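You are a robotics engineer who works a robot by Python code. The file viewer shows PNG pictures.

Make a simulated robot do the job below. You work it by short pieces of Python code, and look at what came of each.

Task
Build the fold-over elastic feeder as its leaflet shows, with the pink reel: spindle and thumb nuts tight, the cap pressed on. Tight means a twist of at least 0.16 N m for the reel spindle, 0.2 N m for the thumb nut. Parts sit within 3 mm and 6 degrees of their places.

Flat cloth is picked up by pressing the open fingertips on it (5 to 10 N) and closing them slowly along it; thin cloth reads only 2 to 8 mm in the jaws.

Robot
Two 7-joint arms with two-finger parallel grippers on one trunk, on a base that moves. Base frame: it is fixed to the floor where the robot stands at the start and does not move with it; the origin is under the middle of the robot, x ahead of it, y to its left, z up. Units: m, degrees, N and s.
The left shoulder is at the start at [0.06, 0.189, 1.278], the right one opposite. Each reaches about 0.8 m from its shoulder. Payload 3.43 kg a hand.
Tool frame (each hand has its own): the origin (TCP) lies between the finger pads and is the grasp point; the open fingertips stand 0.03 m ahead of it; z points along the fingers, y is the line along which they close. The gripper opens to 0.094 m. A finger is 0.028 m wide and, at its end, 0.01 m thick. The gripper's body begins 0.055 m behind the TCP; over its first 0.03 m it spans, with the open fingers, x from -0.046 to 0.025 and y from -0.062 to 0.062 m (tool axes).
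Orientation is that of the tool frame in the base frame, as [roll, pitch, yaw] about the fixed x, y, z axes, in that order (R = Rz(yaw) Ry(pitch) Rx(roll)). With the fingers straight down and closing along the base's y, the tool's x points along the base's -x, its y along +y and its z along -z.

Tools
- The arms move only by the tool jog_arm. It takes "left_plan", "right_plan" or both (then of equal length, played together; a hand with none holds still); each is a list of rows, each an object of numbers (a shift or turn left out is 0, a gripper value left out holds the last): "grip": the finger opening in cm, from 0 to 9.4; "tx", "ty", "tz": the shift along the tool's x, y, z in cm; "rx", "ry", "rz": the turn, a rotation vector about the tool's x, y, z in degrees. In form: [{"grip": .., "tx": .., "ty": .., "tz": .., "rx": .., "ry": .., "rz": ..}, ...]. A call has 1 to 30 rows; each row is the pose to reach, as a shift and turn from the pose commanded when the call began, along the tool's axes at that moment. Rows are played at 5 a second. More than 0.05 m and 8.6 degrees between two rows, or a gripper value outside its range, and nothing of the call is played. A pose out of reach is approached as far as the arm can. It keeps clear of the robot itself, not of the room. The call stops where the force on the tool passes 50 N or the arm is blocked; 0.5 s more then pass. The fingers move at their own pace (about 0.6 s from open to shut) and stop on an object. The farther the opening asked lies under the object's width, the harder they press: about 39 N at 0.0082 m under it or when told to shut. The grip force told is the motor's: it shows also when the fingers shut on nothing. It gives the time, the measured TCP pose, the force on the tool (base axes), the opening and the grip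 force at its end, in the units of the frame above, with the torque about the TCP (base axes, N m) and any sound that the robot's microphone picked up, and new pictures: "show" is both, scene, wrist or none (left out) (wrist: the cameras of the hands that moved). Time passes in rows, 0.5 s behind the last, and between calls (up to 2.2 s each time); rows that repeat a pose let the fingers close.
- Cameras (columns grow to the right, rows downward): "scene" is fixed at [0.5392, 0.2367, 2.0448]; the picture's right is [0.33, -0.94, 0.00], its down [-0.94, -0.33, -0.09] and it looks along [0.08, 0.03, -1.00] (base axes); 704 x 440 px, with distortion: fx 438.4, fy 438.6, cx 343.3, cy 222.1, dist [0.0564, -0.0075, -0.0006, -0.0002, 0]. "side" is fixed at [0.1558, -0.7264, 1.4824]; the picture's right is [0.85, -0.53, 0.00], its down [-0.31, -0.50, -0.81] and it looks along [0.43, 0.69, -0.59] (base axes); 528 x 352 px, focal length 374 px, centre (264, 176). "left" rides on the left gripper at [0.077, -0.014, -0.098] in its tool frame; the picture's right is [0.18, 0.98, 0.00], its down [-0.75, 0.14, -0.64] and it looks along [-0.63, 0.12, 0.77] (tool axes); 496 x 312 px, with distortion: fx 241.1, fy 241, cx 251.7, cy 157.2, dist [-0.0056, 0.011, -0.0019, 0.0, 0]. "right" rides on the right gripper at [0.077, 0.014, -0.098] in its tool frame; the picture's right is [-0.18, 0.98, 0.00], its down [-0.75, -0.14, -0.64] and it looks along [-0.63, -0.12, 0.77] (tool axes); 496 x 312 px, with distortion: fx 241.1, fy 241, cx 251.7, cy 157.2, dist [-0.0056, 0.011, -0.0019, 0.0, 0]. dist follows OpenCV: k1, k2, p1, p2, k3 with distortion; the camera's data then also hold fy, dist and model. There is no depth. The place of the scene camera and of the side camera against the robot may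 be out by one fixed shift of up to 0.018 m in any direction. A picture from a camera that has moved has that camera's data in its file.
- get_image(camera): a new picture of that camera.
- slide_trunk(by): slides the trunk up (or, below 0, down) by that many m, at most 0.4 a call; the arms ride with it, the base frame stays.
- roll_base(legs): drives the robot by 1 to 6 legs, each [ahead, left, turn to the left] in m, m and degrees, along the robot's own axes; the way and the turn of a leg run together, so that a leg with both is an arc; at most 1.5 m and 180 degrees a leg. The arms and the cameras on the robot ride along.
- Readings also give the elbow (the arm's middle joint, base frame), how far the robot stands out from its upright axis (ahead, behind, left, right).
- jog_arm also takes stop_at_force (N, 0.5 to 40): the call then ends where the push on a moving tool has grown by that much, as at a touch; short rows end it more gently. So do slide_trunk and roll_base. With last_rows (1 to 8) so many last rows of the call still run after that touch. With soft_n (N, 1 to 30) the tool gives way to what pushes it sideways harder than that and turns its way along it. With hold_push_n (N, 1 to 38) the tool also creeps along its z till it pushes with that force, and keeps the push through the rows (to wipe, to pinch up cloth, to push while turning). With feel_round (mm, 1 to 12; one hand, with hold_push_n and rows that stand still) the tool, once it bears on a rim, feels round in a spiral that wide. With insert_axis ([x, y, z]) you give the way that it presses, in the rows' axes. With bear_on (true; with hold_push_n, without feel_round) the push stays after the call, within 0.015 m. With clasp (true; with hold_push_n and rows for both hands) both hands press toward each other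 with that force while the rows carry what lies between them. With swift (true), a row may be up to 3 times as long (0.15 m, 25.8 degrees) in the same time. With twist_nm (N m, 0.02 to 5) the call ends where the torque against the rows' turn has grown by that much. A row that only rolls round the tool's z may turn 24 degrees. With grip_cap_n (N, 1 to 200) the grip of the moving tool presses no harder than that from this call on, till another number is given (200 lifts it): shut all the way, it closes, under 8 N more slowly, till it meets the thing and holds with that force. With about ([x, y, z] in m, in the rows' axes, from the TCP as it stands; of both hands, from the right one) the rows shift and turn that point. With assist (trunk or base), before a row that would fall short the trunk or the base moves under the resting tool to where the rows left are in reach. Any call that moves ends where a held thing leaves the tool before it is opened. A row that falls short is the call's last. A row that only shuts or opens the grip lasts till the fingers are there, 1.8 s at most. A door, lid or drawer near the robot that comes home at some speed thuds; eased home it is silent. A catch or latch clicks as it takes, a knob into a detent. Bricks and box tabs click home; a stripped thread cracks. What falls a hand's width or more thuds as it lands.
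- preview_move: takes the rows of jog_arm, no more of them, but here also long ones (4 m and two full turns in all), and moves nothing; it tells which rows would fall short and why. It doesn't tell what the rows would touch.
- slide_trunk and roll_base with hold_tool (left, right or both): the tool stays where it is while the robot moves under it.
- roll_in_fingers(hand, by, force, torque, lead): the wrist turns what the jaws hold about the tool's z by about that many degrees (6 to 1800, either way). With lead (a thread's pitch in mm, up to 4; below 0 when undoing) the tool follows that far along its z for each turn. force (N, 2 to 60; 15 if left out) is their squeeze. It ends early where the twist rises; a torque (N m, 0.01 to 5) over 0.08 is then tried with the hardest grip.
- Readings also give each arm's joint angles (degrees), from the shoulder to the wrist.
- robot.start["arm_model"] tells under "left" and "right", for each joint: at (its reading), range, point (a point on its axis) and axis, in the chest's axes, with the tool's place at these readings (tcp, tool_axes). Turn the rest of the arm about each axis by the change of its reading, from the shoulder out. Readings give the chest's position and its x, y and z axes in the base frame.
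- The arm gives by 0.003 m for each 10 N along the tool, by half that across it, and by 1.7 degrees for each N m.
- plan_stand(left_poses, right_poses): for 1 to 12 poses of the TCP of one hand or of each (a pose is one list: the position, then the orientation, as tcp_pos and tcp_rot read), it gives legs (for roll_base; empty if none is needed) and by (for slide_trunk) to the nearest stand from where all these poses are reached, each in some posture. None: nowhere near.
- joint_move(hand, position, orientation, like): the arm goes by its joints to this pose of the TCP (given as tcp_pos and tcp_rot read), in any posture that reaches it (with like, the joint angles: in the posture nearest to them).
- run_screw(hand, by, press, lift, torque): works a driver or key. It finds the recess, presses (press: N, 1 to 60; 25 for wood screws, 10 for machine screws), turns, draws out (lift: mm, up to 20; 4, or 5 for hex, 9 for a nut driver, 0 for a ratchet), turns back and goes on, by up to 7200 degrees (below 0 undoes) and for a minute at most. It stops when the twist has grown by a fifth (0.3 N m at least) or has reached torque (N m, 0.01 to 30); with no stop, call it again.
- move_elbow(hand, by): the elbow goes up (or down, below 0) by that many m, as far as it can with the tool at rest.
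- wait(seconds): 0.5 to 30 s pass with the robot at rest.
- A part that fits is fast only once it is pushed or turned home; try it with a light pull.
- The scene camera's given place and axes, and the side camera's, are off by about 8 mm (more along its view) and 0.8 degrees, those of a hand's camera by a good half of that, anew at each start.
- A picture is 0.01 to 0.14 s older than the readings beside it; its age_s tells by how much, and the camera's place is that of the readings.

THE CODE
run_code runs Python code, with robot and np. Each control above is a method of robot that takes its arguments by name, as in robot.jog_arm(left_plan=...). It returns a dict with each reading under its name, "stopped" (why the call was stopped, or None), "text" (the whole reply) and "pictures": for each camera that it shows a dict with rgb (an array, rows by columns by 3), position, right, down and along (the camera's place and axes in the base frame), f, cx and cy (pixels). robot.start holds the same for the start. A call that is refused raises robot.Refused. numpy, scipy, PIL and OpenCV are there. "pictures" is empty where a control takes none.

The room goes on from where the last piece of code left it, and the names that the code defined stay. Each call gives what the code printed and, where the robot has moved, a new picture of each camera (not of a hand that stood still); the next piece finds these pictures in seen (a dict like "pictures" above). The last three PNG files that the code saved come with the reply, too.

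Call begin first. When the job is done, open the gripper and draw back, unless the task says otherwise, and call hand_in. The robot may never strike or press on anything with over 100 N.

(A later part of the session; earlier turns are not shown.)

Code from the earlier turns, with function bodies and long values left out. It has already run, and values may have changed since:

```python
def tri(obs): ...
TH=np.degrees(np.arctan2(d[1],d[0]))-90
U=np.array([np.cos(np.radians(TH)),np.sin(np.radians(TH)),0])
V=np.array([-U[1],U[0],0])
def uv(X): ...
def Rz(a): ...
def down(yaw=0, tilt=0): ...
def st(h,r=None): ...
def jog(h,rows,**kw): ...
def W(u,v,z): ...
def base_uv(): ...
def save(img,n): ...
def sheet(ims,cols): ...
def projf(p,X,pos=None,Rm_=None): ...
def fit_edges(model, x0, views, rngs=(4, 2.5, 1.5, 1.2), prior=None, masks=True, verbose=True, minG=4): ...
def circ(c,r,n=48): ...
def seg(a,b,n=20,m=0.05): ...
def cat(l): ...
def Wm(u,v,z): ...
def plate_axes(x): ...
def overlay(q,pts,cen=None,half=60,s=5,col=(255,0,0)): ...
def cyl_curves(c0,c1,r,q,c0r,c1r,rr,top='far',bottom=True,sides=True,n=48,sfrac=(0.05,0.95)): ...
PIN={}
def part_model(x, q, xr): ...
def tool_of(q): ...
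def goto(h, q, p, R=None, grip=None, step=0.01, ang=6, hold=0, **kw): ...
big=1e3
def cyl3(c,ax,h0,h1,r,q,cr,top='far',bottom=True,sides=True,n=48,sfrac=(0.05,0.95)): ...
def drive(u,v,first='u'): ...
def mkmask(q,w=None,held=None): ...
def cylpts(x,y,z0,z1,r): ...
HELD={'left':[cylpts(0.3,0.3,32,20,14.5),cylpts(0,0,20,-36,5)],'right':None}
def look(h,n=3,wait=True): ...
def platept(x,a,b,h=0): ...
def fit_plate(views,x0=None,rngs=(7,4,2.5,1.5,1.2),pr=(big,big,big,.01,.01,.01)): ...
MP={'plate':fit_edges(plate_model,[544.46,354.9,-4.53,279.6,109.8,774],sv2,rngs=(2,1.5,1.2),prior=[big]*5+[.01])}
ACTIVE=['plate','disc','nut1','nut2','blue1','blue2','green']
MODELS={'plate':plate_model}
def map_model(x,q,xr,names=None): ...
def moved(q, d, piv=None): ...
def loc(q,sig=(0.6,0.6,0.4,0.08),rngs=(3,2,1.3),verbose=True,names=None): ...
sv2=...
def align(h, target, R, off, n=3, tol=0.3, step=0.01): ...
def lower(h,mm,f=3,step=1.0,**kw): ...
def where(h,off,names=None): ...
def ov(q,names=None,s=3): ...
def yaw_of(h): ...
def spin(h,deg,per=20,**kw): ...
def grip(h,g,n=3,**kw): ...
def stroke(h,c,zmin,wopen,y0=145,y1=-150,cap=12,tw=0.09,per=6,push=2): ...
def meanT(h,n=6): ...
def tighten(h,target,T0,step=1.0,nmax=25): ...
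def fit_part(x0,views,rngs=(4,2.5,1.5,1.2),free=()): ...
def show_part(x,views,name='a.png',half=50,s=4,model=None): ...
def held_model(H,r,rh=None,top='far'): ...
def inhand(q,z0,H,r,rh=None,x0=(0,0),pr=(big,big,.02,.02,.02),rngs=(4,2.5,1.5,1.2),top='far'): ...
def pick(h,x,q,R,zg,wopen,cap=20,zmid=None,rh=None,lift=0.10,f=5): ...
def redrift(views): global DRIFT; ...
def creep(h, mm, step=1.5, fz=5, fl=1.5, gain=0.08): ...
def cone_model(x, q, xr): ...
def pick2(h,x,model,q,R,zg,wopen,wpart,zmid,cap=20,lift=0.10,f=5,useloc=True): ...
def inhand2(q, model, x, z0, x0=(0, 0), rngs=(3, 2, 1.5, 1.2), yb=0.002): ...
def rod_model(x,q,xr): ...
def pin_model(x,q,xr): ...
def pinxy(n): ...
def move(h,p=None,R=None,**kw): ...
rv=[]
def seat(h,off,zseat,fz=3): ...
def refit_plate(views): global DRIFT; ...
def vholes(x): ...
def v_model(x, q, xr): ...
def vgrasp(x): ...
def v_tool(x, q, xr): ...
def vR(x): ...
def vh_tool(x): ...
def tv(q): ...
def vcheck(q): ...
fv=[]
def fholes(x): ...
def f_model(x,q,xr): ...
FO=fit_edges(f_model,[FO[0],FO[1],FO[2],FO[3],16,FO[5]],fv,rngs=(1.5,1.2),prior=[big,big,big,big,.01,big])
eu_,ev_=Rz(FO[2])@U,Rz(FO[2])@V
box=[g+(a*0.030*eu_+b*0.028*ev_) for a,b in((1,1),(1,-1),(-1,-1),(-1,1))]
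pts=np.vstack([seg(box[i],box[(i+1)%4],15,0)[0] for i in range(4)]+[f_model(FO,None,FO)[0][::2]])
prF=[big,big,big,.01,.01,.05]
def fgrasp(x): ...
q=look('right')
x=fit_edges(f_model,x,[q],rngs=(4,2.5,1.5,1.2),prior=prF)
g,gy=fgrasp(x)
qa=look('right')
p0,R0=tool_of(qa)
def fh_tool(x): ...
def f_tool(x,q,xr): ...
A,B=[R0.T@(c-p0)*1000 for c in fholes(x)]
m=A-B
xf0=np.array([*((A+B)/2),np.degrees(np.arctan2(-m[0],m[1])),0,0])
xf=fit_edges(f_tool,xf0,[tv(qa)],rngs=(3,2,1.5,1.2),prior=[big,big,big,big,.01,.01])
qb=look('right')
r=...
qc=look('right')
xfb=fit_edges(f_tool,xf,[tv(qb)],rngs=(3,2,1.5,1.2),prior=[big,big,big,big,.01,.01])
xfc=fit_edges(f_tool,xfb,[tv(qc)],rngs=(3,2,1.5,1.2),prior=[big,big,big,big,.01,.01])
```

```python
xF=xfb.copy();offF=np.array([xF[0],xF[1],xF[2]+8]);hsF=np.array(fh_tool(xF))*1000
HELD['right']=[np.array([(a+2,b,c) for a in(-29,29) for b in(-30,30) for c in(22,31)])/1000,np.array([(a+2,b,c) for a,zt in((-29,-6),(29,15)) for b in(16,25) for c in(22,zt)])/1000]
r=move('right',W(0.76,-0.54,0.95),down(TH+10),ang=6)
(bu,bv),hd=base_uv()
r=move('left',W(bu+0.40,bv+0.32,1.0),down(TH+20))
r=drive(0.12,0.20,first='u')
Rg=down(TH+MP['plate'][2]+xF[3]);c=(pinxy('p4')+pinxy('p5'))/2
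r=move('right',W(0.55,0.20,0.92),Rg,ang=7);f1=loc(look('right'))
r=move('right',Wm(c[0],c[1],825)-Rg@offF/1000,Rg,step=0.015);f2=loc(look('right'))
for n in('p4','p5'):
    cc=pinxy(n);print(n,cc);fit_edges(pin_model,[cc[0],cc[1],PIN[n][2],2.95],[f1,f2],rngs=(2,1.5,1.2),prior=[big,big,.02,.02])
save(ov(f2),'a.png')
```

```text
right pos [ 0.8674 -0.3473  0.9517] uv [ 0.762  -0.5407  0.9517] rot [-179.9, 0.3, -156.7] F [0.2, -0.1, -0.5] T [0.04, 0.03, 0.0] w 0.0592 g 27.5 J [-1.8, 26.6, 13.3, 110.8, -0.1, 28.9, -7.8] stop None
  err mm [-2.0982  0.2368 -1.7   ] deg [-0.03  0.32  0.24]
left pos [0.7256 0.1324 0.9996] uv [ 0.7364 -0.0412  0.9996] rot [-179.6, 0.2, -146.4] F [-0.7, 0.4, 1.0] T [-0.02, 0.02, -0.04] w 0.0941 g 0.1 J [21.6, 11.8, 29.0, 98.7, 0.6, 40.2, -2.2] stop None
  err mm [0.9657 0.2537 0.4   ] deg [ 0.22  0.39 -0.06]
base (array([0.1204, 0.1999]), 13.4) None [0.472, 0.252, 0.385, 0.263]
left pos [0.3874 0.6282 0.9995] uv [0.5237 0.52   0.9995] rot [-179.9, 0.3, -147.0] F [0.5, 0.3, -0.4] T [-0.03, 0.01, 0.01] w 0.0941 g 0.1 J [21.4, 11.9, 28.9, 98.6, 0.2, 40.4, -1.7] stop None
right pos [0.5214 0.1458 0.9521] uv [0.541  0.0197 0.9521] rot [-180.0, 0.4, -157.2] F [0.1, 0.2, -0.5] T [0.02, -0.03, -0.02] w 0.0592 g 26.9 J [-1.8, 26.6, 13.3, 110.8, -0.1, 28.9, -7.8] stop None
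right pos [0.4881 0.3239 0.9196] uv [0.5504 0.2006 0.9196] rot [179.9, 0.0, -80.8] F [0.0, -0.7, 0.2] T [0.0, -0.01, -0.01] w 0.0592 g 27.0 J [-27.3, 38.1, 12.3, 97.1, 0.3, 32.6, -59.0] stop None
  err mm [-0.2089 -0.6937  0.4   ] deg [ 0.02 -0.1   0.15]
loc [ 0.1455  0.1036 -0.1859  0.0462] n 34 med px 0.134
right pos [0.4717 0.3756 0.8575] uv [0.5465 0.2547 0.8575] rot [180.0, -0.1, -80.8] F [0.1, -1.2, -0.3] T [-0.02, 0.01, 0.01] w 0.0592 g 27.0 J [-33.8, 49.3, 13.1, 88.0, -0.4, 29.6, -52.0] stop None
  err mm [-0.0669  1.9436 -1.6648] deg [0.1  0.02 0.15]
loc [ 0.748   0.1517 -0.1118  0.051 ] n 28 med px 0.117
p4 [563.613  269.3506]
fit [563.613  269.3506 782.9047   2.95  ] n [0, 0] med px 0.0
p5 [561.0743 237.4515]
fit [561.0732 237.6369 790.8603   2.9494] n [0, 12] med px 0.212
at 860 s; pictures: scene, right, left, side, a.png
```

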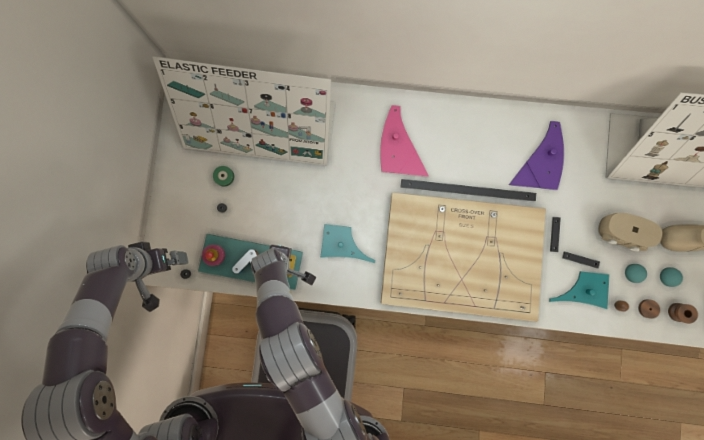

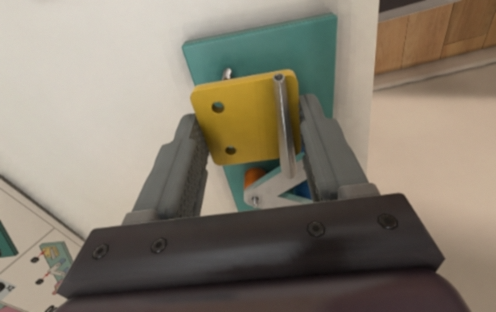

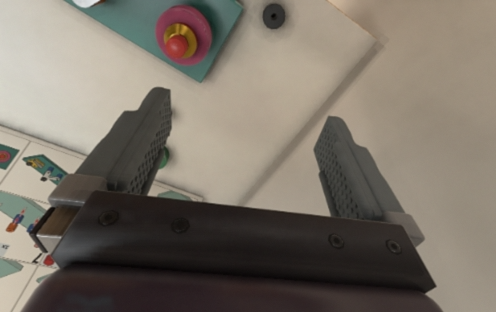

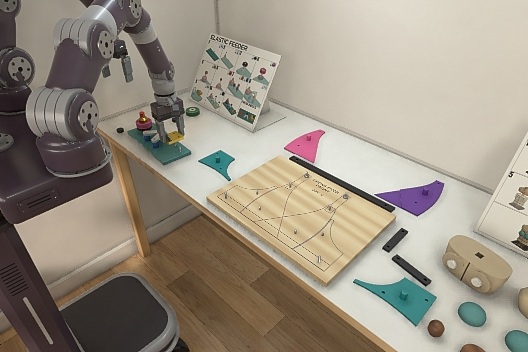

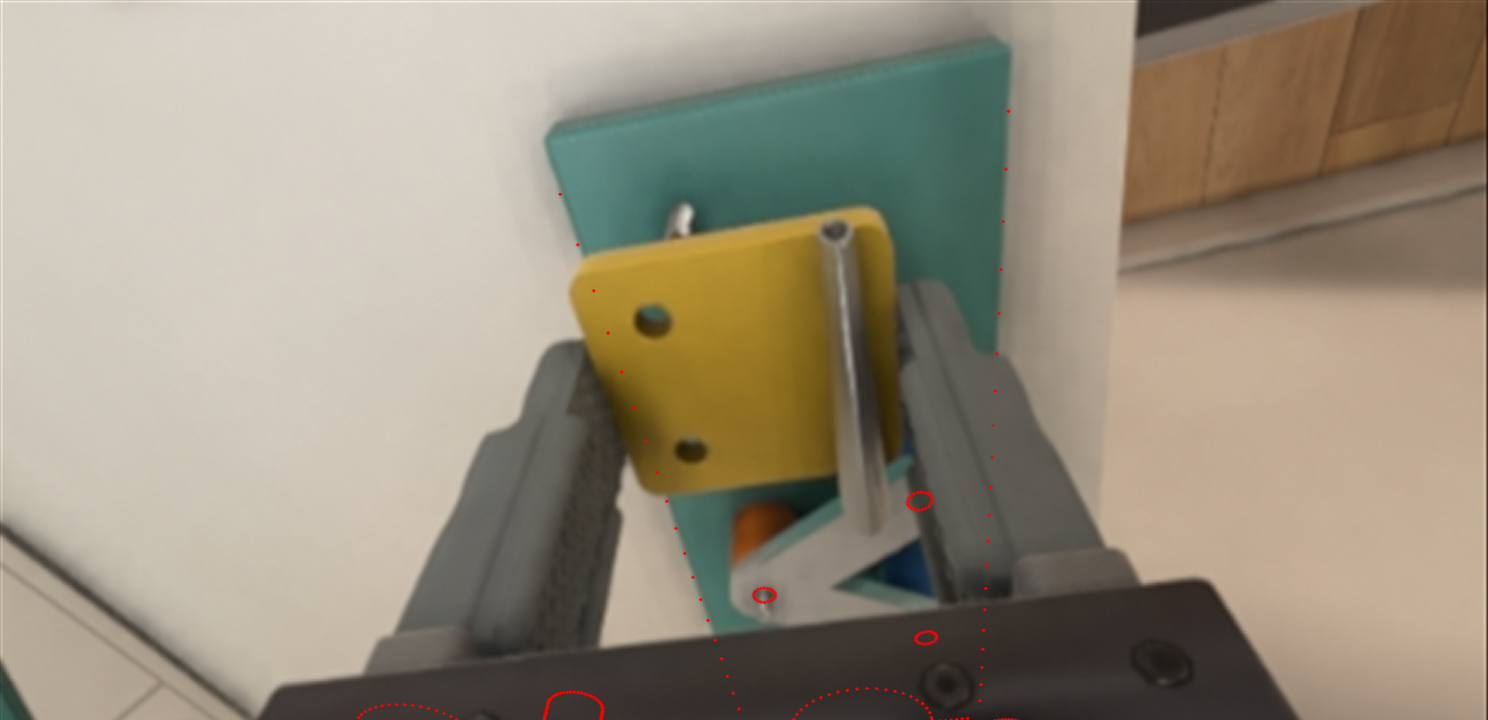

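```python
def lowedge_model(x,q,xr):
    P_=MP['plate'];eu,ev=plate_axes(P_);c=Wm(P_[0],P_[1],x[0]);out=[]
    C=[c+(a*eu*P_[4]+b*ev*P_[3])/2000 for a,b in((1,1),(1,-1),(-1,-1),(-1,1))]
    for i in (0,1,3):
        mid=(C[i]+C[(i+1)%4])/2;nn=mid-c;nn/=np.linalg.norm(nn)
        if (q['position']-mid)@nn>0.03: out.append(seg(C[i],C[(i+1)%4],30))
    if not out: out=[seg(c+[0,0,5.],c+[0,.1,5.],2)]
    return cat(out)
tst=[sv2[i] for i in(2,3,4,7,8)]
MPsave=MP['plate'].copy();MP['plate']=np.array([544.4748,354.8893,-4.5324,279.8787,109.7917,774.0066])
for q_ in tst:
    le=fit_edges(lowedge_model,[761.],[q_],rngs=(1.5,1.2),prior=[5])
MP['plate']=MPsave
for q_ in (f1,f2,rv[0]): le=fit_edges(lowedge_model,[761.],[q_],rngs=(1.5,1.2),prior=[5])
save(overlay(f2,lowedge_model([761.],f2,None)[0],cen=(260,40),half=(100,40),s=7),'a.png')
```

```text
fit [761.] n [0] med px 0.0
fit [761.] n [0] med px 0.0
fit [761.] n [0] med px 0.0
fit [761.] n [0] med px 0.0
fit [761.] n [0] med px 0.0
fit [763.2737] n [7] med px 0.034
fit [762.7022] n [30] med px 0.074
fit [761.] n [0] med px 0.0
at 860 s; pictures: a.png
```

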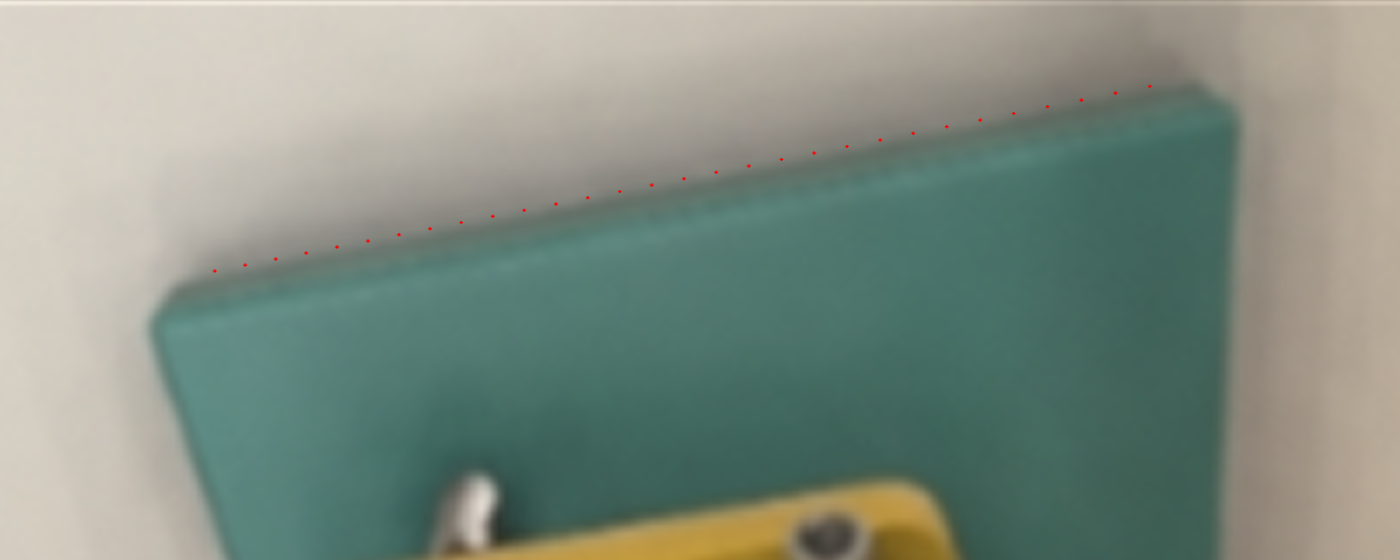

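```python
MODELS['low']=lowedge_model;MP['low']=np.array([761.6]);ACTIVE.append('low')
def fcheck(q):
    p0,R0=tool_of(q)
    for hh,n in zip(hsF,('p4','p5')): X=uv(p0+R0@(hh+[0,0,8])/1000)*1000;print('  ',n,'miss',X[:2]-pinxy(n),'z',round(X[2],1))
q=align('right',Wm(c[0],c[1],795),Rg,offF,n=6,tol=0.35);fcheck(q)
creep('right',13,step=1.2,fz=2.5,fl=1.2,gain=0.12);q=where('right',offF);fcheck(q)
save(overlay(tv(q),f_tool(xF,None,xF)[0],cen=(248,115),half=(100,70),s=5),'a.png')
```

```text
loc [ 0.7803 -0.0986 -0.0402  0.0514] n 58 med px 0.08
  off by (uv mm) [ -0.8206   2.3537 -31.3349] deg [0.111  0.0906 0.118 ]
loc [ 0.7238 -0.4202 -0.2418  0.0335] n 43 med px 0.069
  off by (uv mm) [ 0.1587 -1.2072  1.1354] deg [ 0.03    0.2404 -0.2561]
loc [ 0.0307  0.2052 -0.6678  0.0376] n 39 med px 0.088
  off by (uv mm) [-0.7405 -0.3158  0.2309] deg [-0.0846  0.2081 -0.2268]
loc [-0.0047  0.6779  0.0302  0.0435] n 41 med px 0.061
  off by (uv mm) [ 0.3177  0.066  -0.3442] deg [ 0.2508 -0.3605  0.2614]
loc [-0.1303 -0.6992 -1.3163  0.0373] n 40 med px 0.059
  off by (uv mm) [ 0.3522  0.447  -0.6812] deg [-0.3077 -0.0378  0.2532]
loc [ 1.3893 -0.4916 -0.33    0.0515] n 39 med px 0.079
  off by (uv mm) [-0.6346  0.5261  0.4571] deg [-0.3913 -0.1429 -0.2462]
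loc [-1.2467 -0.2251 -0.2602  0.0427] n 40 med px 0.08
  off by (uv mm) [-0.4646 -0.2489  0.5442] deg [ 0.2405  0.0403 -0.2199]
   p4 miss [0.4034 0.2535] z 794.4
   p5 miss [0.5258 0.2443] z 794.5
  z 0.8247 uv [546.1077 258.1202] F [0.  0.5 0.1] T [-0.01, 0.0, -0.02]
  z 0.8246 uv [546.1077 258.1202] F [-0.4 -0.2  2.9] T [-0.03, -0.08, 0.0]
loc [ 0.3906  0.3114 -0.0794  0.033 ] n 44 med px 0.075
  held point at [561.7581 254.2834 793.6089] lean [ 0.1001 -0.2646] F [0.2, -0.1, 2.9] T [-0.05, -0.04, 0.02]
   p4 miss [-0.6558  0.8876] z 793.5
   p5 miss [-0.5153  0.8771] z 793.7
at 870 s; pictures: scene, right, side, a.png
```

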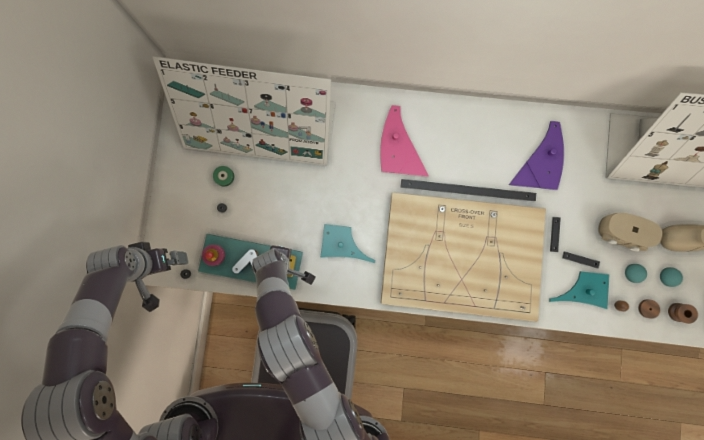

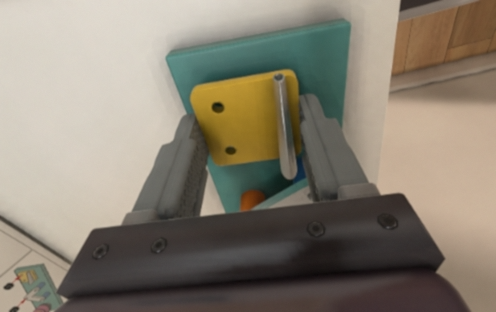

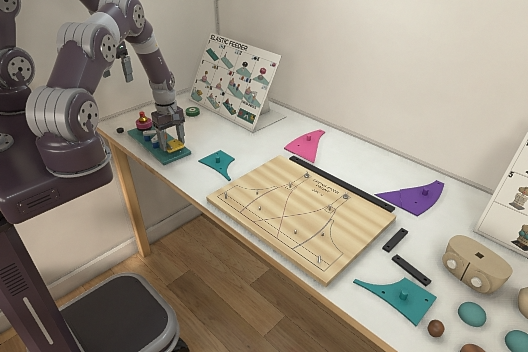

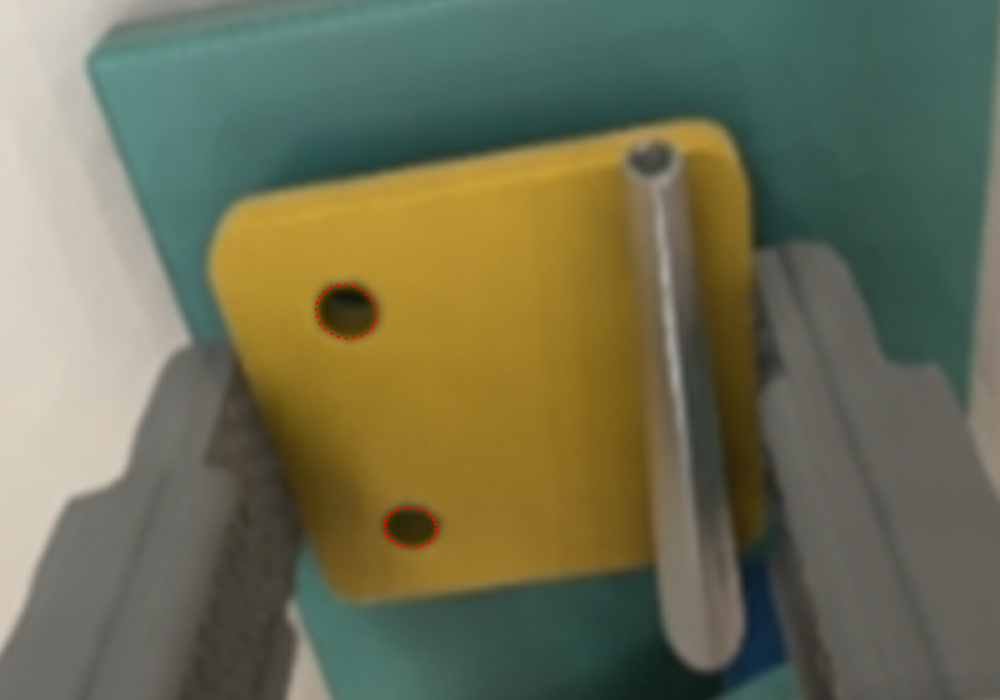

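```python
def insert(h,target_xy,R,off,ztop,depth,tries=8,fz=2.5):
    # step down; where it bears on the pin's top, shift by the miss that the picture shows
    for k in range(tries):
        q=loc(look(h),verbose=False);p0,R0=tool_of(q);X=uv(p0+R0@np.array(off)/1000)*1000;miss=X[:2]-target_xy
        F=meanT(h,1)[1];print('try',k,'miss',miss,'z',round(X[2],1),'F',F)
        if X[2]<ztop-depth: return True
        if F[2]>1.5 or np.linalg.norm(miss)>0.45 and X[2]>ztop-0.8:
            d=R0.T@W(-miss[0],-miss[1],0.6 if F[2]>1.5 else 0)
            jog(h,[dict(tx=d[0]/10,ty=d[1]/10,tz=d[2]/10)]*3)
        creep(h,3.6,step=1.2,fz=fz,fl=1.2,gain=0.12)
    return False
ok=insert('right',c,Rg,offF,793.6,4);q=where('right',offF);fcheck(q)
```

```text
try 0 miss [-0.6117  0.8249] z 793.7 F [-0.6  0.1  1.6]
  z 0.8223 uv [545.9006 256.8329] F [ 0.3 -0.1 -0.5] T [-0.01, 0.02, 0.02]
  z 0.8229 uv [546.3704 255.7941] F [ 0.2 -0.1 -0.8] T [-0.01, 0.01, -0.02]
  z 0.8201 uv [547.422 257.598] F [ 1.1  0.4 -0.8] T [0.01, 0.01, -0.02]
try 1 miss [ 0.6974 -0.4682] z 789.2 F [-0.8  0.5 -0.5]
loc [ 0.172  -0.2951 -0.5797  0.055 ] n 39 med px 0.098
  held point at [563.0328 252.9166 789.1485] lean [ 0.3227 -0.24  ] F [0.4, 1.1, -0.9] T [0.01, -0.01, -0.02]
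   p4 miss [ 0.6456 -0.4812] z 789.1
   p5 miss [ 0.7328 -0.4877] z 789.2
at 875 s; pictures: scene, right, side
```

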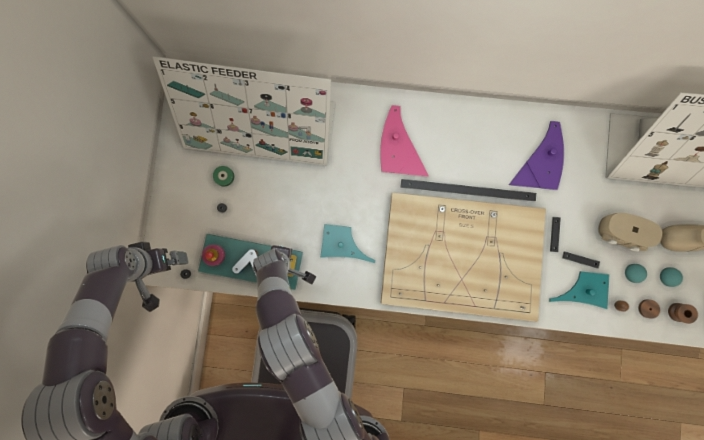

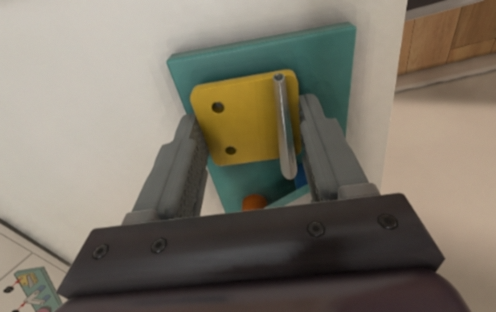

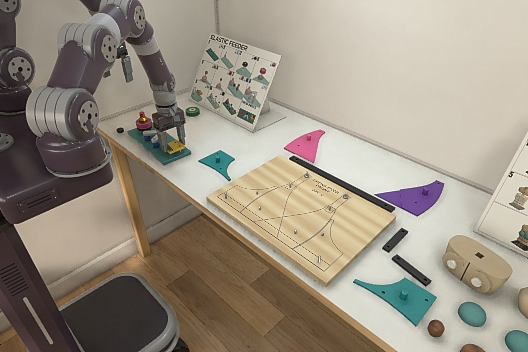

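```python
creep('right',18,step=1.2,fz=3,fl=1.2,gain=0.12);q=where('right',offF);fcheck(q)
save(overlay(tv(q),f_tool(xF,None,xF)[0],cen=(248,115),half=(100,70),s=5),'a.png')
```

```text
z 0.8197 uv [546.1184 256.8833] F [ 0.6 -0.2 -0.6] T [0.01, 0.01, -0.01]
  z 0.8181 uv [547.024  255.9453] F [-0.3  0.1  0.4] T [-0.01, -0.02, -0.01]
  z 0.8156 uv [548.0664 256.0028] F [ 0.2  0.  -0.3] T [0.01, 0.01, 0.02]
  z 0.8141 uv [547.1069 257.571 ] F [-0.7  0.6 -0.9] T [0.03, -0.02, -0.01]
  z 0.8143 uv [546.6962 254.5842] F [ 0.3 -0.2 -1. ] T [-0.01, -0.03, -0.02]
  z 0.8143 uv [547.1645 256.5286] F [ 0.  -0.3  0.3] T [0.0, -0.03, 0.02]
  z 0.8106 uv [545.9978 256.8095] F [-0.2  0.3  0.4] T [0.01, 0.0, 0.01]
  z 0.8107 uv [546.0212 256.9068] F [-0.2  0.  -0.4] T [-0.02, -0.01, 0.02]
  z 0.8114 uv [546.3938 255.8913] F [ 0.2  0.8 -1.2] T [-0.01, -0.02, -0.02]
  z 0.8094 uv [547.4327 256.3611] F [ 0.6  0.3 -0.7] T [0.01, 0.02, 0.0]
  z 0.8072 uv [547.4597 256.0461] F [-0.4  0.5  2. ] T [0.07, 0.07, 0.0]
  z 0.8071 uv [547.9692 256.0262] F [-0.9 -0.1  5.8] T [0.06, 0.14, 0.06]
loc [-0.0615 -0.3003 -0.1467  0.0455] n 37 med px 0.059
  held point at [562.6229 252.7244 776.5381] lean [ 0.0983 -0.1174] F [-1.2, 0.5, 4.6] T [0.07, 0.14, 0.04]
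   p4 miss [ 0.2279 -0.6727] z 776.5
   p5 miss [ 0.3307 -0.6806] z 776.6
at 884 s; pictures: scene, right, side, a.png
```

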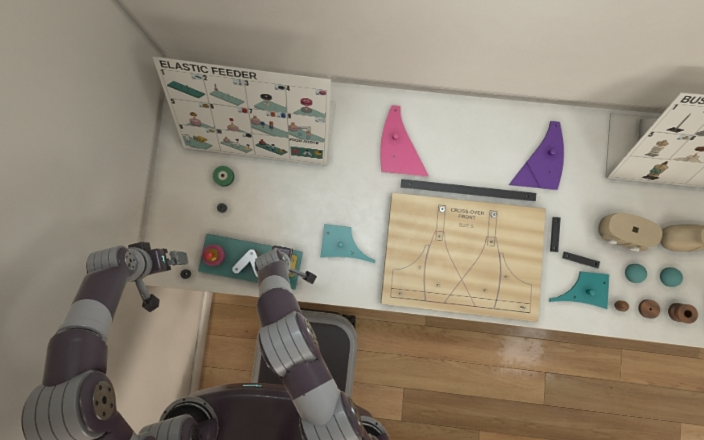

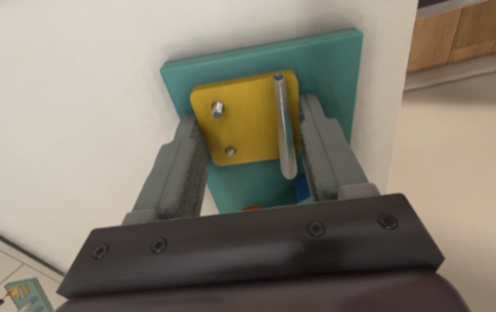

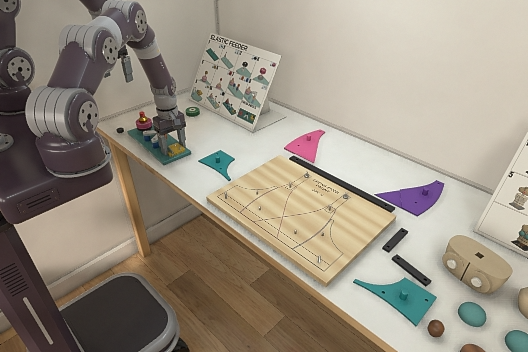

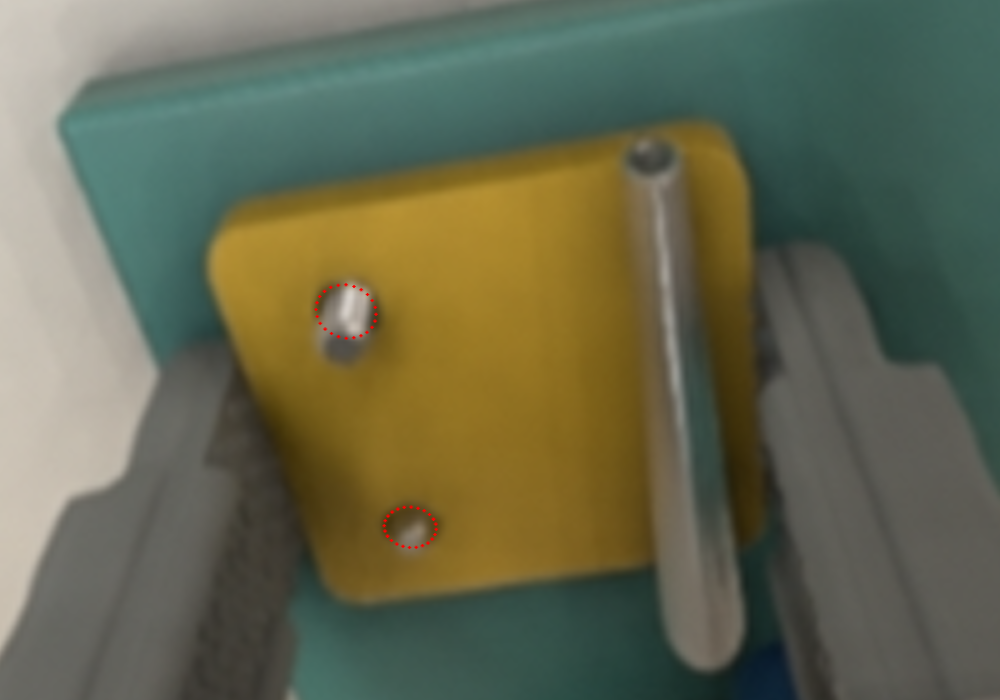

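```python
r=jog('right',[dict(tz=-0.12)]*2);grip('right',7.2,3);HELD['right']=None
r=jog('right',[dict(tz=-1.5*i) for i in range(1,7)]);st('right');qr=loc(look('right'))
r=move('right',W(0.54,0.0,0.96),down(TH+10),grip=9.4,ang=8)
r=move('left',W(0.53,0.46,0.97),down(TH))
pv4=[]
for u,v,z,yaw in [(0.53,0.30,0.91,-10),(0.55,0.30,0.90,-80),(0.56,0.27,0.90,70)]:
    r=move('left',W(u,v,z),down(TH+yaw),grip=9.4,ang=8,quiet=True);pv4.append(loc(look('left')))
xn=fit_plate(pv4,MP['plate'],rngs=(2,1.5));print(xn-MP['plate'])
cc=(pinxy('p4')+pinxy('p5'))/2
save(sheet([overlay(q_,None,cen=projf(q_,Wm(cc[0]-15,cc[1],790))[0],half=55,s=5) for q_ in pv4],3),'a.png')
for n,zb in(('p1',807.6),('p5',783.6)):
    def stub(x,q,xr): return cat(cyl_curves(Wm(x[0],x[1],zb),Wm(x[0],x[1],x[2]),x[3]/1000,q,Wm(xr[0],xr[1],zb),Wm(xr[0],xr[1],xr[2]),xr[3]/1000,top='far',bottom=True,n=16))
    c_=pinxy(n);print(n,c_);fit_edges(stub,[c_[0],c_[1],zb+7.5,3.0],pv4+[qr],rngs=(1.5,1.2),prior=[big,big,big,.05])
```

```text
right pos [0.4708 0.3772 0.8979] uv [0.546  0.2565 0.8979] rot [-179.7, -0.3, -80.4] F [-0.1, -0.6, -0.3] T [-0.01, -0.03, 0.01] w 0.0724 g 0.0 J [-34.1, 43.9, 12.4, 89.7, -0.6, 33.8, -51.8] stop None
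loc [ 0.4372  0.6607 -0.2401 -0.0348] n 114 med px 0.134
right pos [0.5224 0.1267 0.9589] uv [0.5375 0.0009 0.9589] rot [-179.9, 0.1, -156.7] F [-0.4, -0.2, -0.2] T [0.01, 0.0, 0.01] w 0.0937 g 0.0 J [1.3, 23.3, 16.8, 109.4, -0.1, 30.3, -11.4] stop None
  err mm [ 2.5925 -0.2766  1.1   ] deg [0.05 0.13 0.24]
left pos [0.4065 0.5705 0.9697] uv [0.5288 0.4595 0.9697] rot [-179.9, -0.2, -166.9] F [-0.4, -0.1, 0.3] T [0.0, -0.01, -0.02] w 0.0941 g 0.0 J [11.9, 13.0, 31.9, 100.4, 0.0, 34.9, -11.9] stop None
  err mm [1.0764 0.7981 0.3   ] deg [ 0.14 -0.17  0.44]
loc [ 0.2131 -0.0852 -0.4414  0.0382] n 201 med px 0.137
loc [ 0.4915  0.5602 -0.3814  0.0539] n 90 med px 0.103
loc [ 1.0511 -0.67   -0.2877  0.0516] n 109 med px 0.091
fit [544.4364 355.1088  -4.5248 279.8697 109.7876 773.9972] n [74, 51, 29] med px 0.083
[-0.0226 -0.0319  0.0256  0.0003 -0.0014  0.    ]
p1 [568.0659 349.2492]
fit [567.8571 348.9495 815.3546   3.3097] n [35, 36, 30, 35] med px 0.336
p5 [561.0743 237.4515]
fit [561.5947 237.8906 788.296    2.8501] n [36, 33, 35, 36] med px 0.378
at 901 s; pictures: scene, right, left, side, a.png
```

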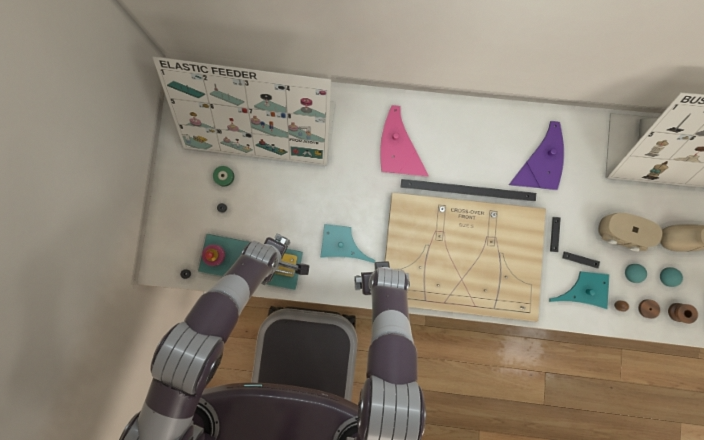

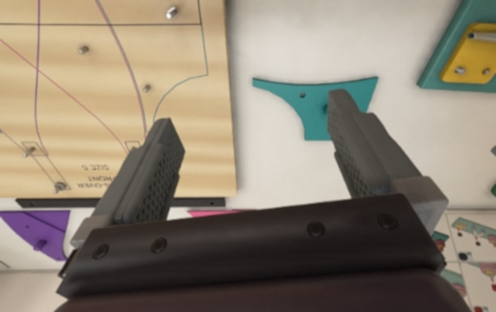

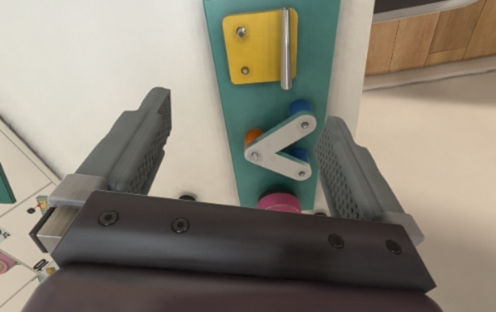

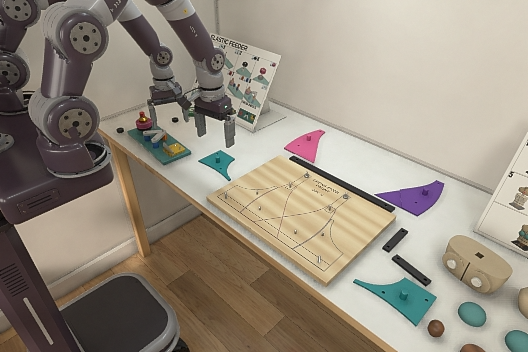

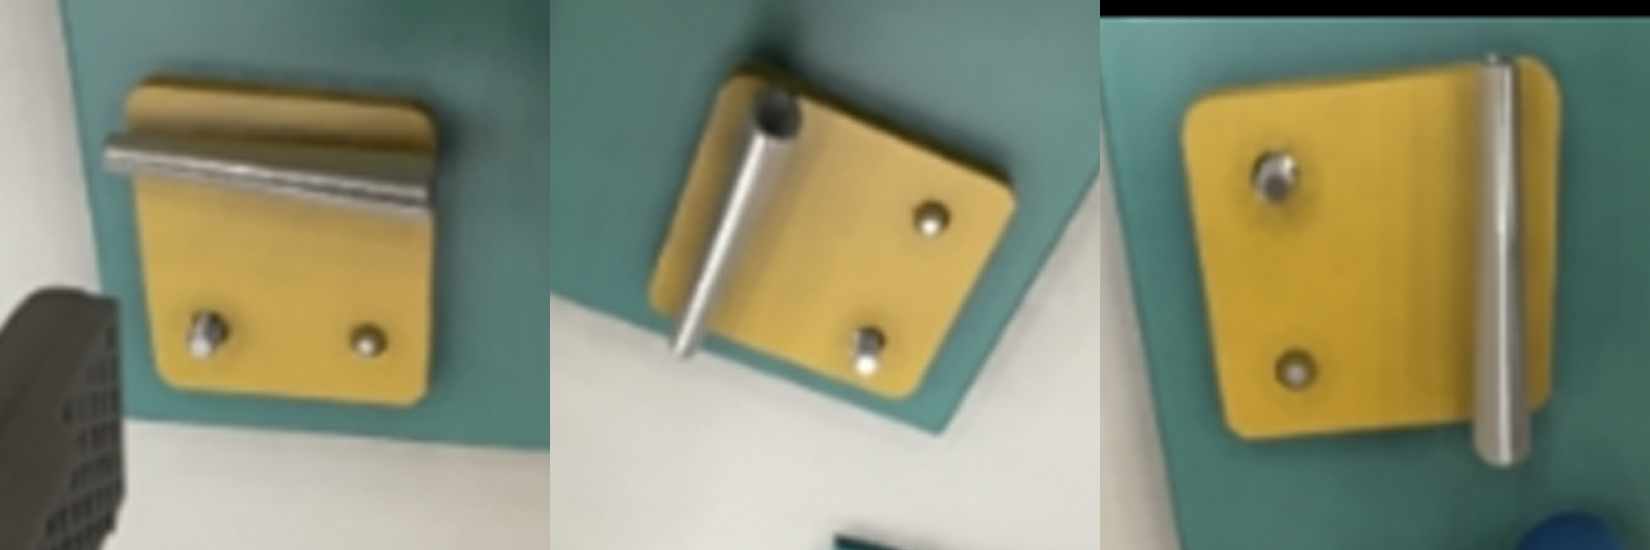

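```python
def px(q,cen,x,y,half=55,s=5): c_=projf(q,cen)[0];return (q,c_[0]-half+x/s,c_[1]-half+y/s)
cen=Wm(cc[0]-15,cc[1],790);P5=Wm(*pinxy('p5'),0);eu,ev=plate_axes(MP['plate'])
for nm,pp_ in(('narrow',[(108,153),(133,353),(397,62)]),('wide',[(432,205),(227,136),(403,458)]),('p5 top',[(205,346),(315,364),(176,186)])):
    X,e_=tri([px(q_,cen,*p_) for q_,p_ in zip(pv4,pp_)]);print(nm,(X-P5)@eu*1000,(X-P5)@ev*1000,X[2]*1000,e_)
cc_=(pinxy('p4')+pinxy('p5'))/2
MODELS['fo']=f_model;MP['fo']=fit_edges(f_model,[cc_[0],cc_[1],MP['plate'][2],783.6,16,3.4],pv4,rngs=(1.5,1.2),prior=[big,big,big,big,.01,.02])
nv=[]
for u,v,z,yaw in [(0.68,0.43,0.90,50),(0.66,0.45,0.87,-10)]:
    r=move('left',W(u,v,z),down(TH+yaw),grip=6.0,ang=8);nv.append(loc(look('left')))
NT=fit_edges(part_model,list(MP['nut2'])+[3.0],nv,rngs=(2,1.5,1.2),prior=[big,big,1,1,big,big])
show_part(NT,nv,half=28,s=9)
```

```text
narrow -35.105747988825684 -14.18865489761134 790.6487655983902 [0.0005, 0.0004, 0.0001]
wide -35.12483357157788 43.989628055503886 801.4487598297263 [0.0007, 0.0007, 0.0002]
p5 top 0.1599904951911031 -0.02493247639524306 791.705728978053 [0.0008, 0.0003, 0.0005]
fit [562.6391 253.5564  -4.3592 783.3893  15.9998   3.5173] n [48, 45, 48] med px 0.254
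left pos [0.5623 0.576  0.9   ] uv [0.6815 0.4283 0.9   ] rot [-180.0, 0.2, -116.5] F [0.0, 0.3, 0.1] T [0.0, 0.0, 0.03] w 0.0599 g 0.1 J [4.9, 48.4, 20.5, 64.0, -0.2, 46.9, 45.6] stop None
  err mm [-1.8689  1.2495  0.    ] deg [-0.18  0.09  0.04]
loc [ 0.7071 -0.2112  0.2712  0.0758] n 206 med px 0.165
left pos [0.5355 0.5944 0.871 ] uv [0.6598 0.4525 0.871 ] rot [-179.7, -0.1, -176.7] F [0.5, -1.4, -0.4] T [0.01, -0.03, 0.0] w 0.0599 g 0.1 J [8.0, 47.5, 24.1, 67.6, 0.2, 40.8, -17.8] stop None
  err mm [ 0.8046 -2.3887 -1.    ] deg [ 0.31 -0.08  0.24]
loc [ 0.2691 -0.7705 -1.6515  0.0306] n 140 med px 0.099
fit [689.0599 457.6576 763.8271 773.0503  13.2549   3.1858] n [88, 88] med px 0.078
at 906 s; pictures: scene, left, side, a.png
```

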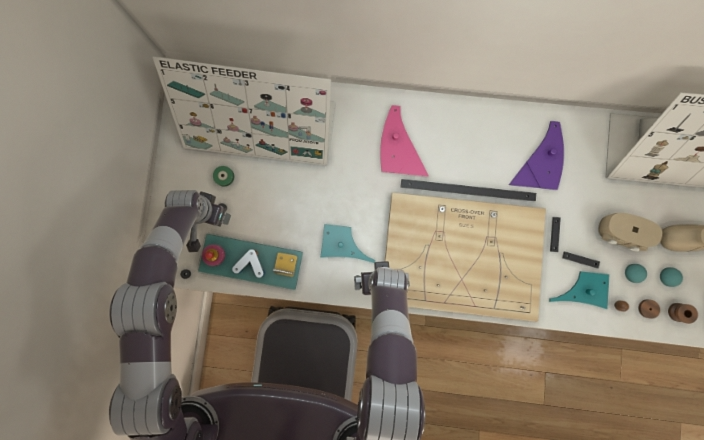

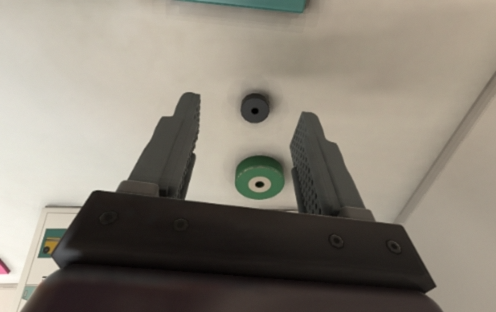

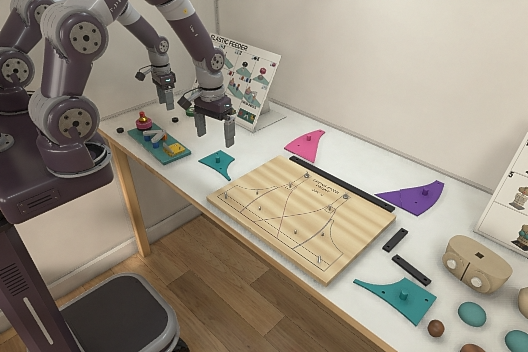

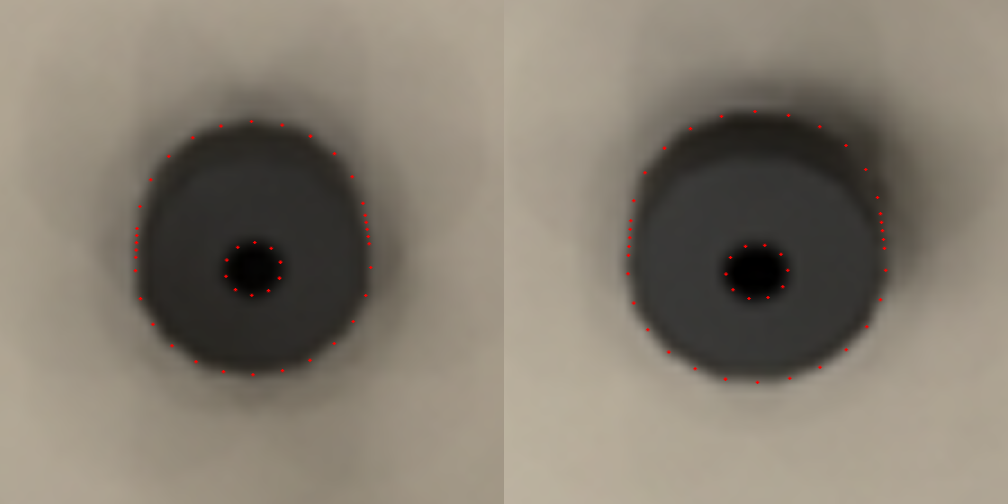

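```python
e,qs=pick2('left',NT,part_model,nv[-1],down(TH-10),794.3,4.0,2.62,818,cap=25,lift=0.10)
o=[inhand2(qq_,part_model,NT,e[2]) for qq_ in qs];save(sheet([a[1] for a in o],3),'a.png');offN=o[-1][0]+[0,0,0.5];print(offN)
ACTIVE.remove('nut2');HELD['left']=[cylpts(offN[0],offN[1],offN[2]-4,offN[2]-14,13.5)]
```

```text
loc [ 0.6714  0.1506 -0.2495  0.0519] n 89 med px 0.097
fit [689.0386 457.7354 763.8263 773.0501  13.231    3.2173] n [87] med px 0.188
tool [0.6898 0.4581 0.8182]
left pos [0.5628 0.6049 0.7932] uv [0.6888 0.4563 0.7932] rot [-179.9, 0.1, -176.4] F [-0.5, 0.1, 0.1] T [-0.01, 0.02, 0.0] w 0.0393 g 0.0 J [8.1, 65.4, 19.8, 53.1, 0.2, 41.5, -17.7] stop None
loc [0.2238 0.4434 0.3256 0.0543] n 75 med px 0.155
fit [689.0561 457.6885 763.824  773.0522  13.228    3.2018] n [82] med px 0.274
part in tool [-0.4159  1.2179 34.0088]
loc [-0.5167  0.0001 -0.2622  0.0542] n 78 med px 0.165
fit [689.0684 457.6684 763.8245 773.0519  13.2339   3.2034] n [84] med px 0.219
part in tool [ 0.3431  0.868  34.8264]
left pos [0.5638 0.6056 0.7945] uv [0.6899 0.4568 0.7945] rot [-179.9, 0.3, -176.8] F [-0.3, -0.3, 0.0] T [-0.02, -0.02, -0.02] w 0.0259 g 22.7 J [8.1, 65.2, 20.0, 53.3, 0.2, 41.2, -18.3] stop None
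left pos [0.5637 0.6067 0.9015] uv [0.6901 0.4579 0.9015] rot [-179.9, 0.3, -176.8] F [0.0, -0.1, 0.0] T [0.01, -0.01, 0.0] w 0.0259 g 22.7 J [8.2, 50.7, 19.0, 61.1, 0.2, 48.9, -18.3] stop None
fit [ -0.273    0.8264 763.8242 773.0519  13.2192   3.2015] n [87] med px 0.232
fit [ -0.0936   0.4794 763.8262 773.0515  13.2529   3.2112] n [51] med px 0.18
fit [ -0.1682   0.3228 763.8188 773.062   13.2733   3.209 ] n [52] med px 0.263
[ 0.1682  0.3228 35.3264]
at 918 s; pictures: scene, left, side, a.png
```

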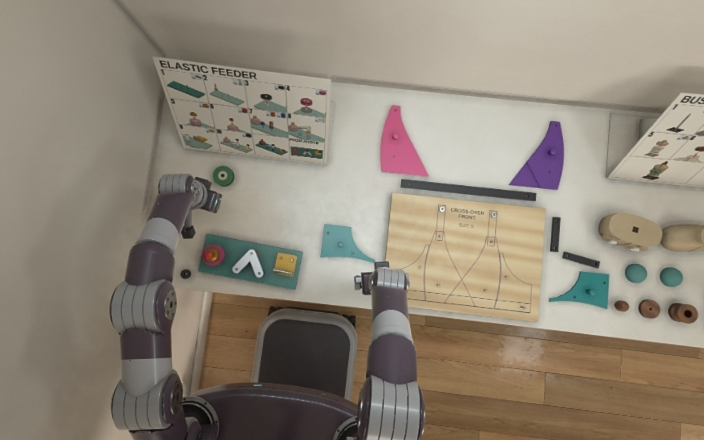

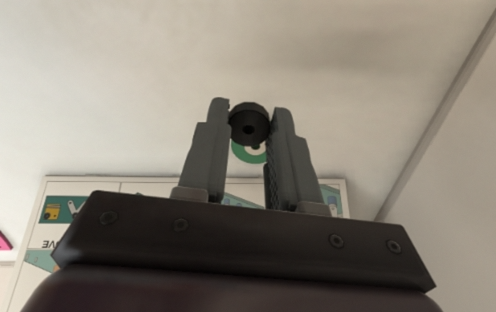

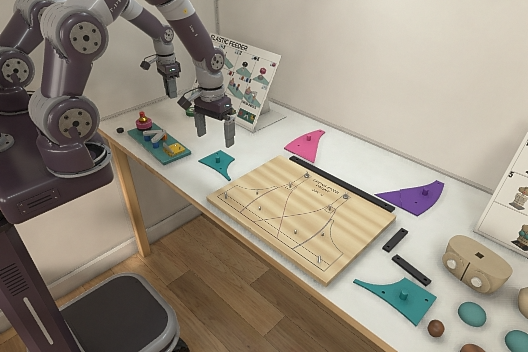

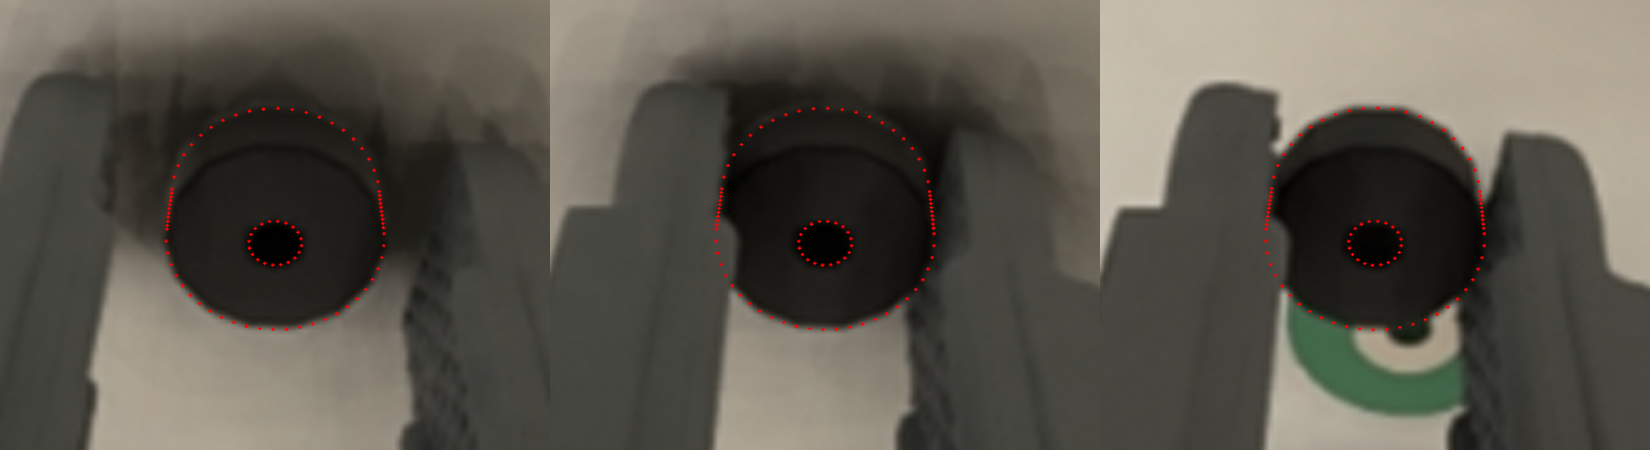

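```python
offN=np.array([0.15,0.25,35.2]);c1=pinxy('p1')+[-0.1,-0.15];Rg=down(TH+140)
r=move('left',W(0.60,0.37,0.915),down(TH+65),ang=8)
r=move('left',Wm(c1[0],c1[1],885),Rg,ang=7,step=0.015)
q=align('left',Wm(c1[0],c1[1],818.5),Rg,offN,n=6,tol=0.35)
save(ov(q),'a.png')
creep('left',9,step=1.0,fz=3,fl=1.2,gain=0.12);q=where('left',offN);print(c1)
```

```text
left pos [0.4961 0.4993 0.913 ] uv [0.5992 0.3693 0.913 ] rot [179.6, 0.2, -101.3] F [0.3, 0.1, -0.4] T [0.02, 0.02, -0.02] w 0.0259 g 22.5 J [-2.4, 29.8, 30.4, 84.8, -0.5, 35.0, 68.4] stop None
  err mm [0.6015 0.8876 2.    ] deg [-0.27 -0.35 -0.16]
left pos [0.4679 0.4716 0.8853] uv [0.5653 0.3489 0.8853] rot [-179.5, -0.2, -26.4] F [0.1, 0.5, 0.4] T [0.0, 0.03, -0.02] w 0.0259 g 21.9 J [-5.5, 27.7, 35.2, 90.1, -0.5, 26.5, 146.3] stop None
  err mm [ 2.551   0.7679 -0.3   ] deg [-0.36  0.4  -0.06]
loc [-0.1544  0.2023  0.2937  0.015 ] n 141 med px 0.169
  off by (uv mm) [  1.5906  -0.2    -31.7655] deg [-0.2939  0.3233  0.1744]
loc [-0.1569  0.137  -0.4022  0.0469] n 123 med px 0.158
  off by (uv mm) [ 0.5171  1.2442 -0.8664] deg [0.2816 0.0806 0.1828]
loc [-0.4632  0.5096 -0.8524  0.0555] n 129 med px 0.189
  off by (uv mm) [-0.4845 -0.5894  0.1219] deg [ 0.0333 -0.0796 -0.113 ]
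loc [-0.5147  0.5044 -0.9069  0.0497] n 127 med px 0.157
  off by (uv mm) [-0.5285 -0.5668  0.1267] deg [ 0.0356 -0.08   -0.1061]
loc [ 0.2873  1.2045 -0.4018  0.0516] n 127 med px 0.152
  off by (uv mm) [-0.5175  0.7443 -0.051 ] deg [ 0.0179 -0.1302 -0.0844]
loc [ 0.6128  0.3317 -0.6614  0.0464] n 127 med px 0.17
  off by (uv mm) [-0.2846 -0.0143 -0.0666] deg [-0.0074 -0.1423 -0.0792]
  z 0.8521 uv [568.0679 349.3134] F [0.7 1.  0.2] T [0.01, -0.02, 0.0]
  z 0.8517 uv [568.2191 348.6598] F [-0.2  0.6  0.2] T [0.02, 0.0, 0.0]
  z 0.8503 uv [568.2425 348.757 ] F [-0.5 -0.3 -0.8] T [0.01, 0.02, 0.01]
  z 0.8512 uv [569.1913 348.4257] F [-0.5  0.  -0.2] T [-0.02, -0.03, -0.02]
  z 0.8486 uv [568.7755 348.8344] F [-0.4  0.1 -0.3] T [0.02, 0.02, 0.01]
  z 0.8476 uv [568.4802 349.3169] F [-0.1  0.1 -0.4] T [0.01, 0.01, 0.02]
  z 0.8471 uv [568.5235 349.9237] F [ 0.6 -1.3  0.4] T [0.0, 0.04, 0.04]
  z 0.8471 uv [568.5235 349.9237] F [-0.1  0.4  2.6] T [0.0, 0.01, 0.03]
  z 0.8471 uv [568.5235 349.9237] F [-1.5  0.9  8.5] T [0.04, 0.04, -0.01]
loc [ 0.201   0.0841 -0.2378  0.0413] n 122 med px 0.106
  held point at [567.7834 349.4238 811.4548] lean [-0.2501  0.0803] F [-3.4, -0.2, 8.7] T [0.06, -0.01, -0.07]
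[567.9659 349.0992]
at 936 s; pictures: scene, left, side, a.png
```

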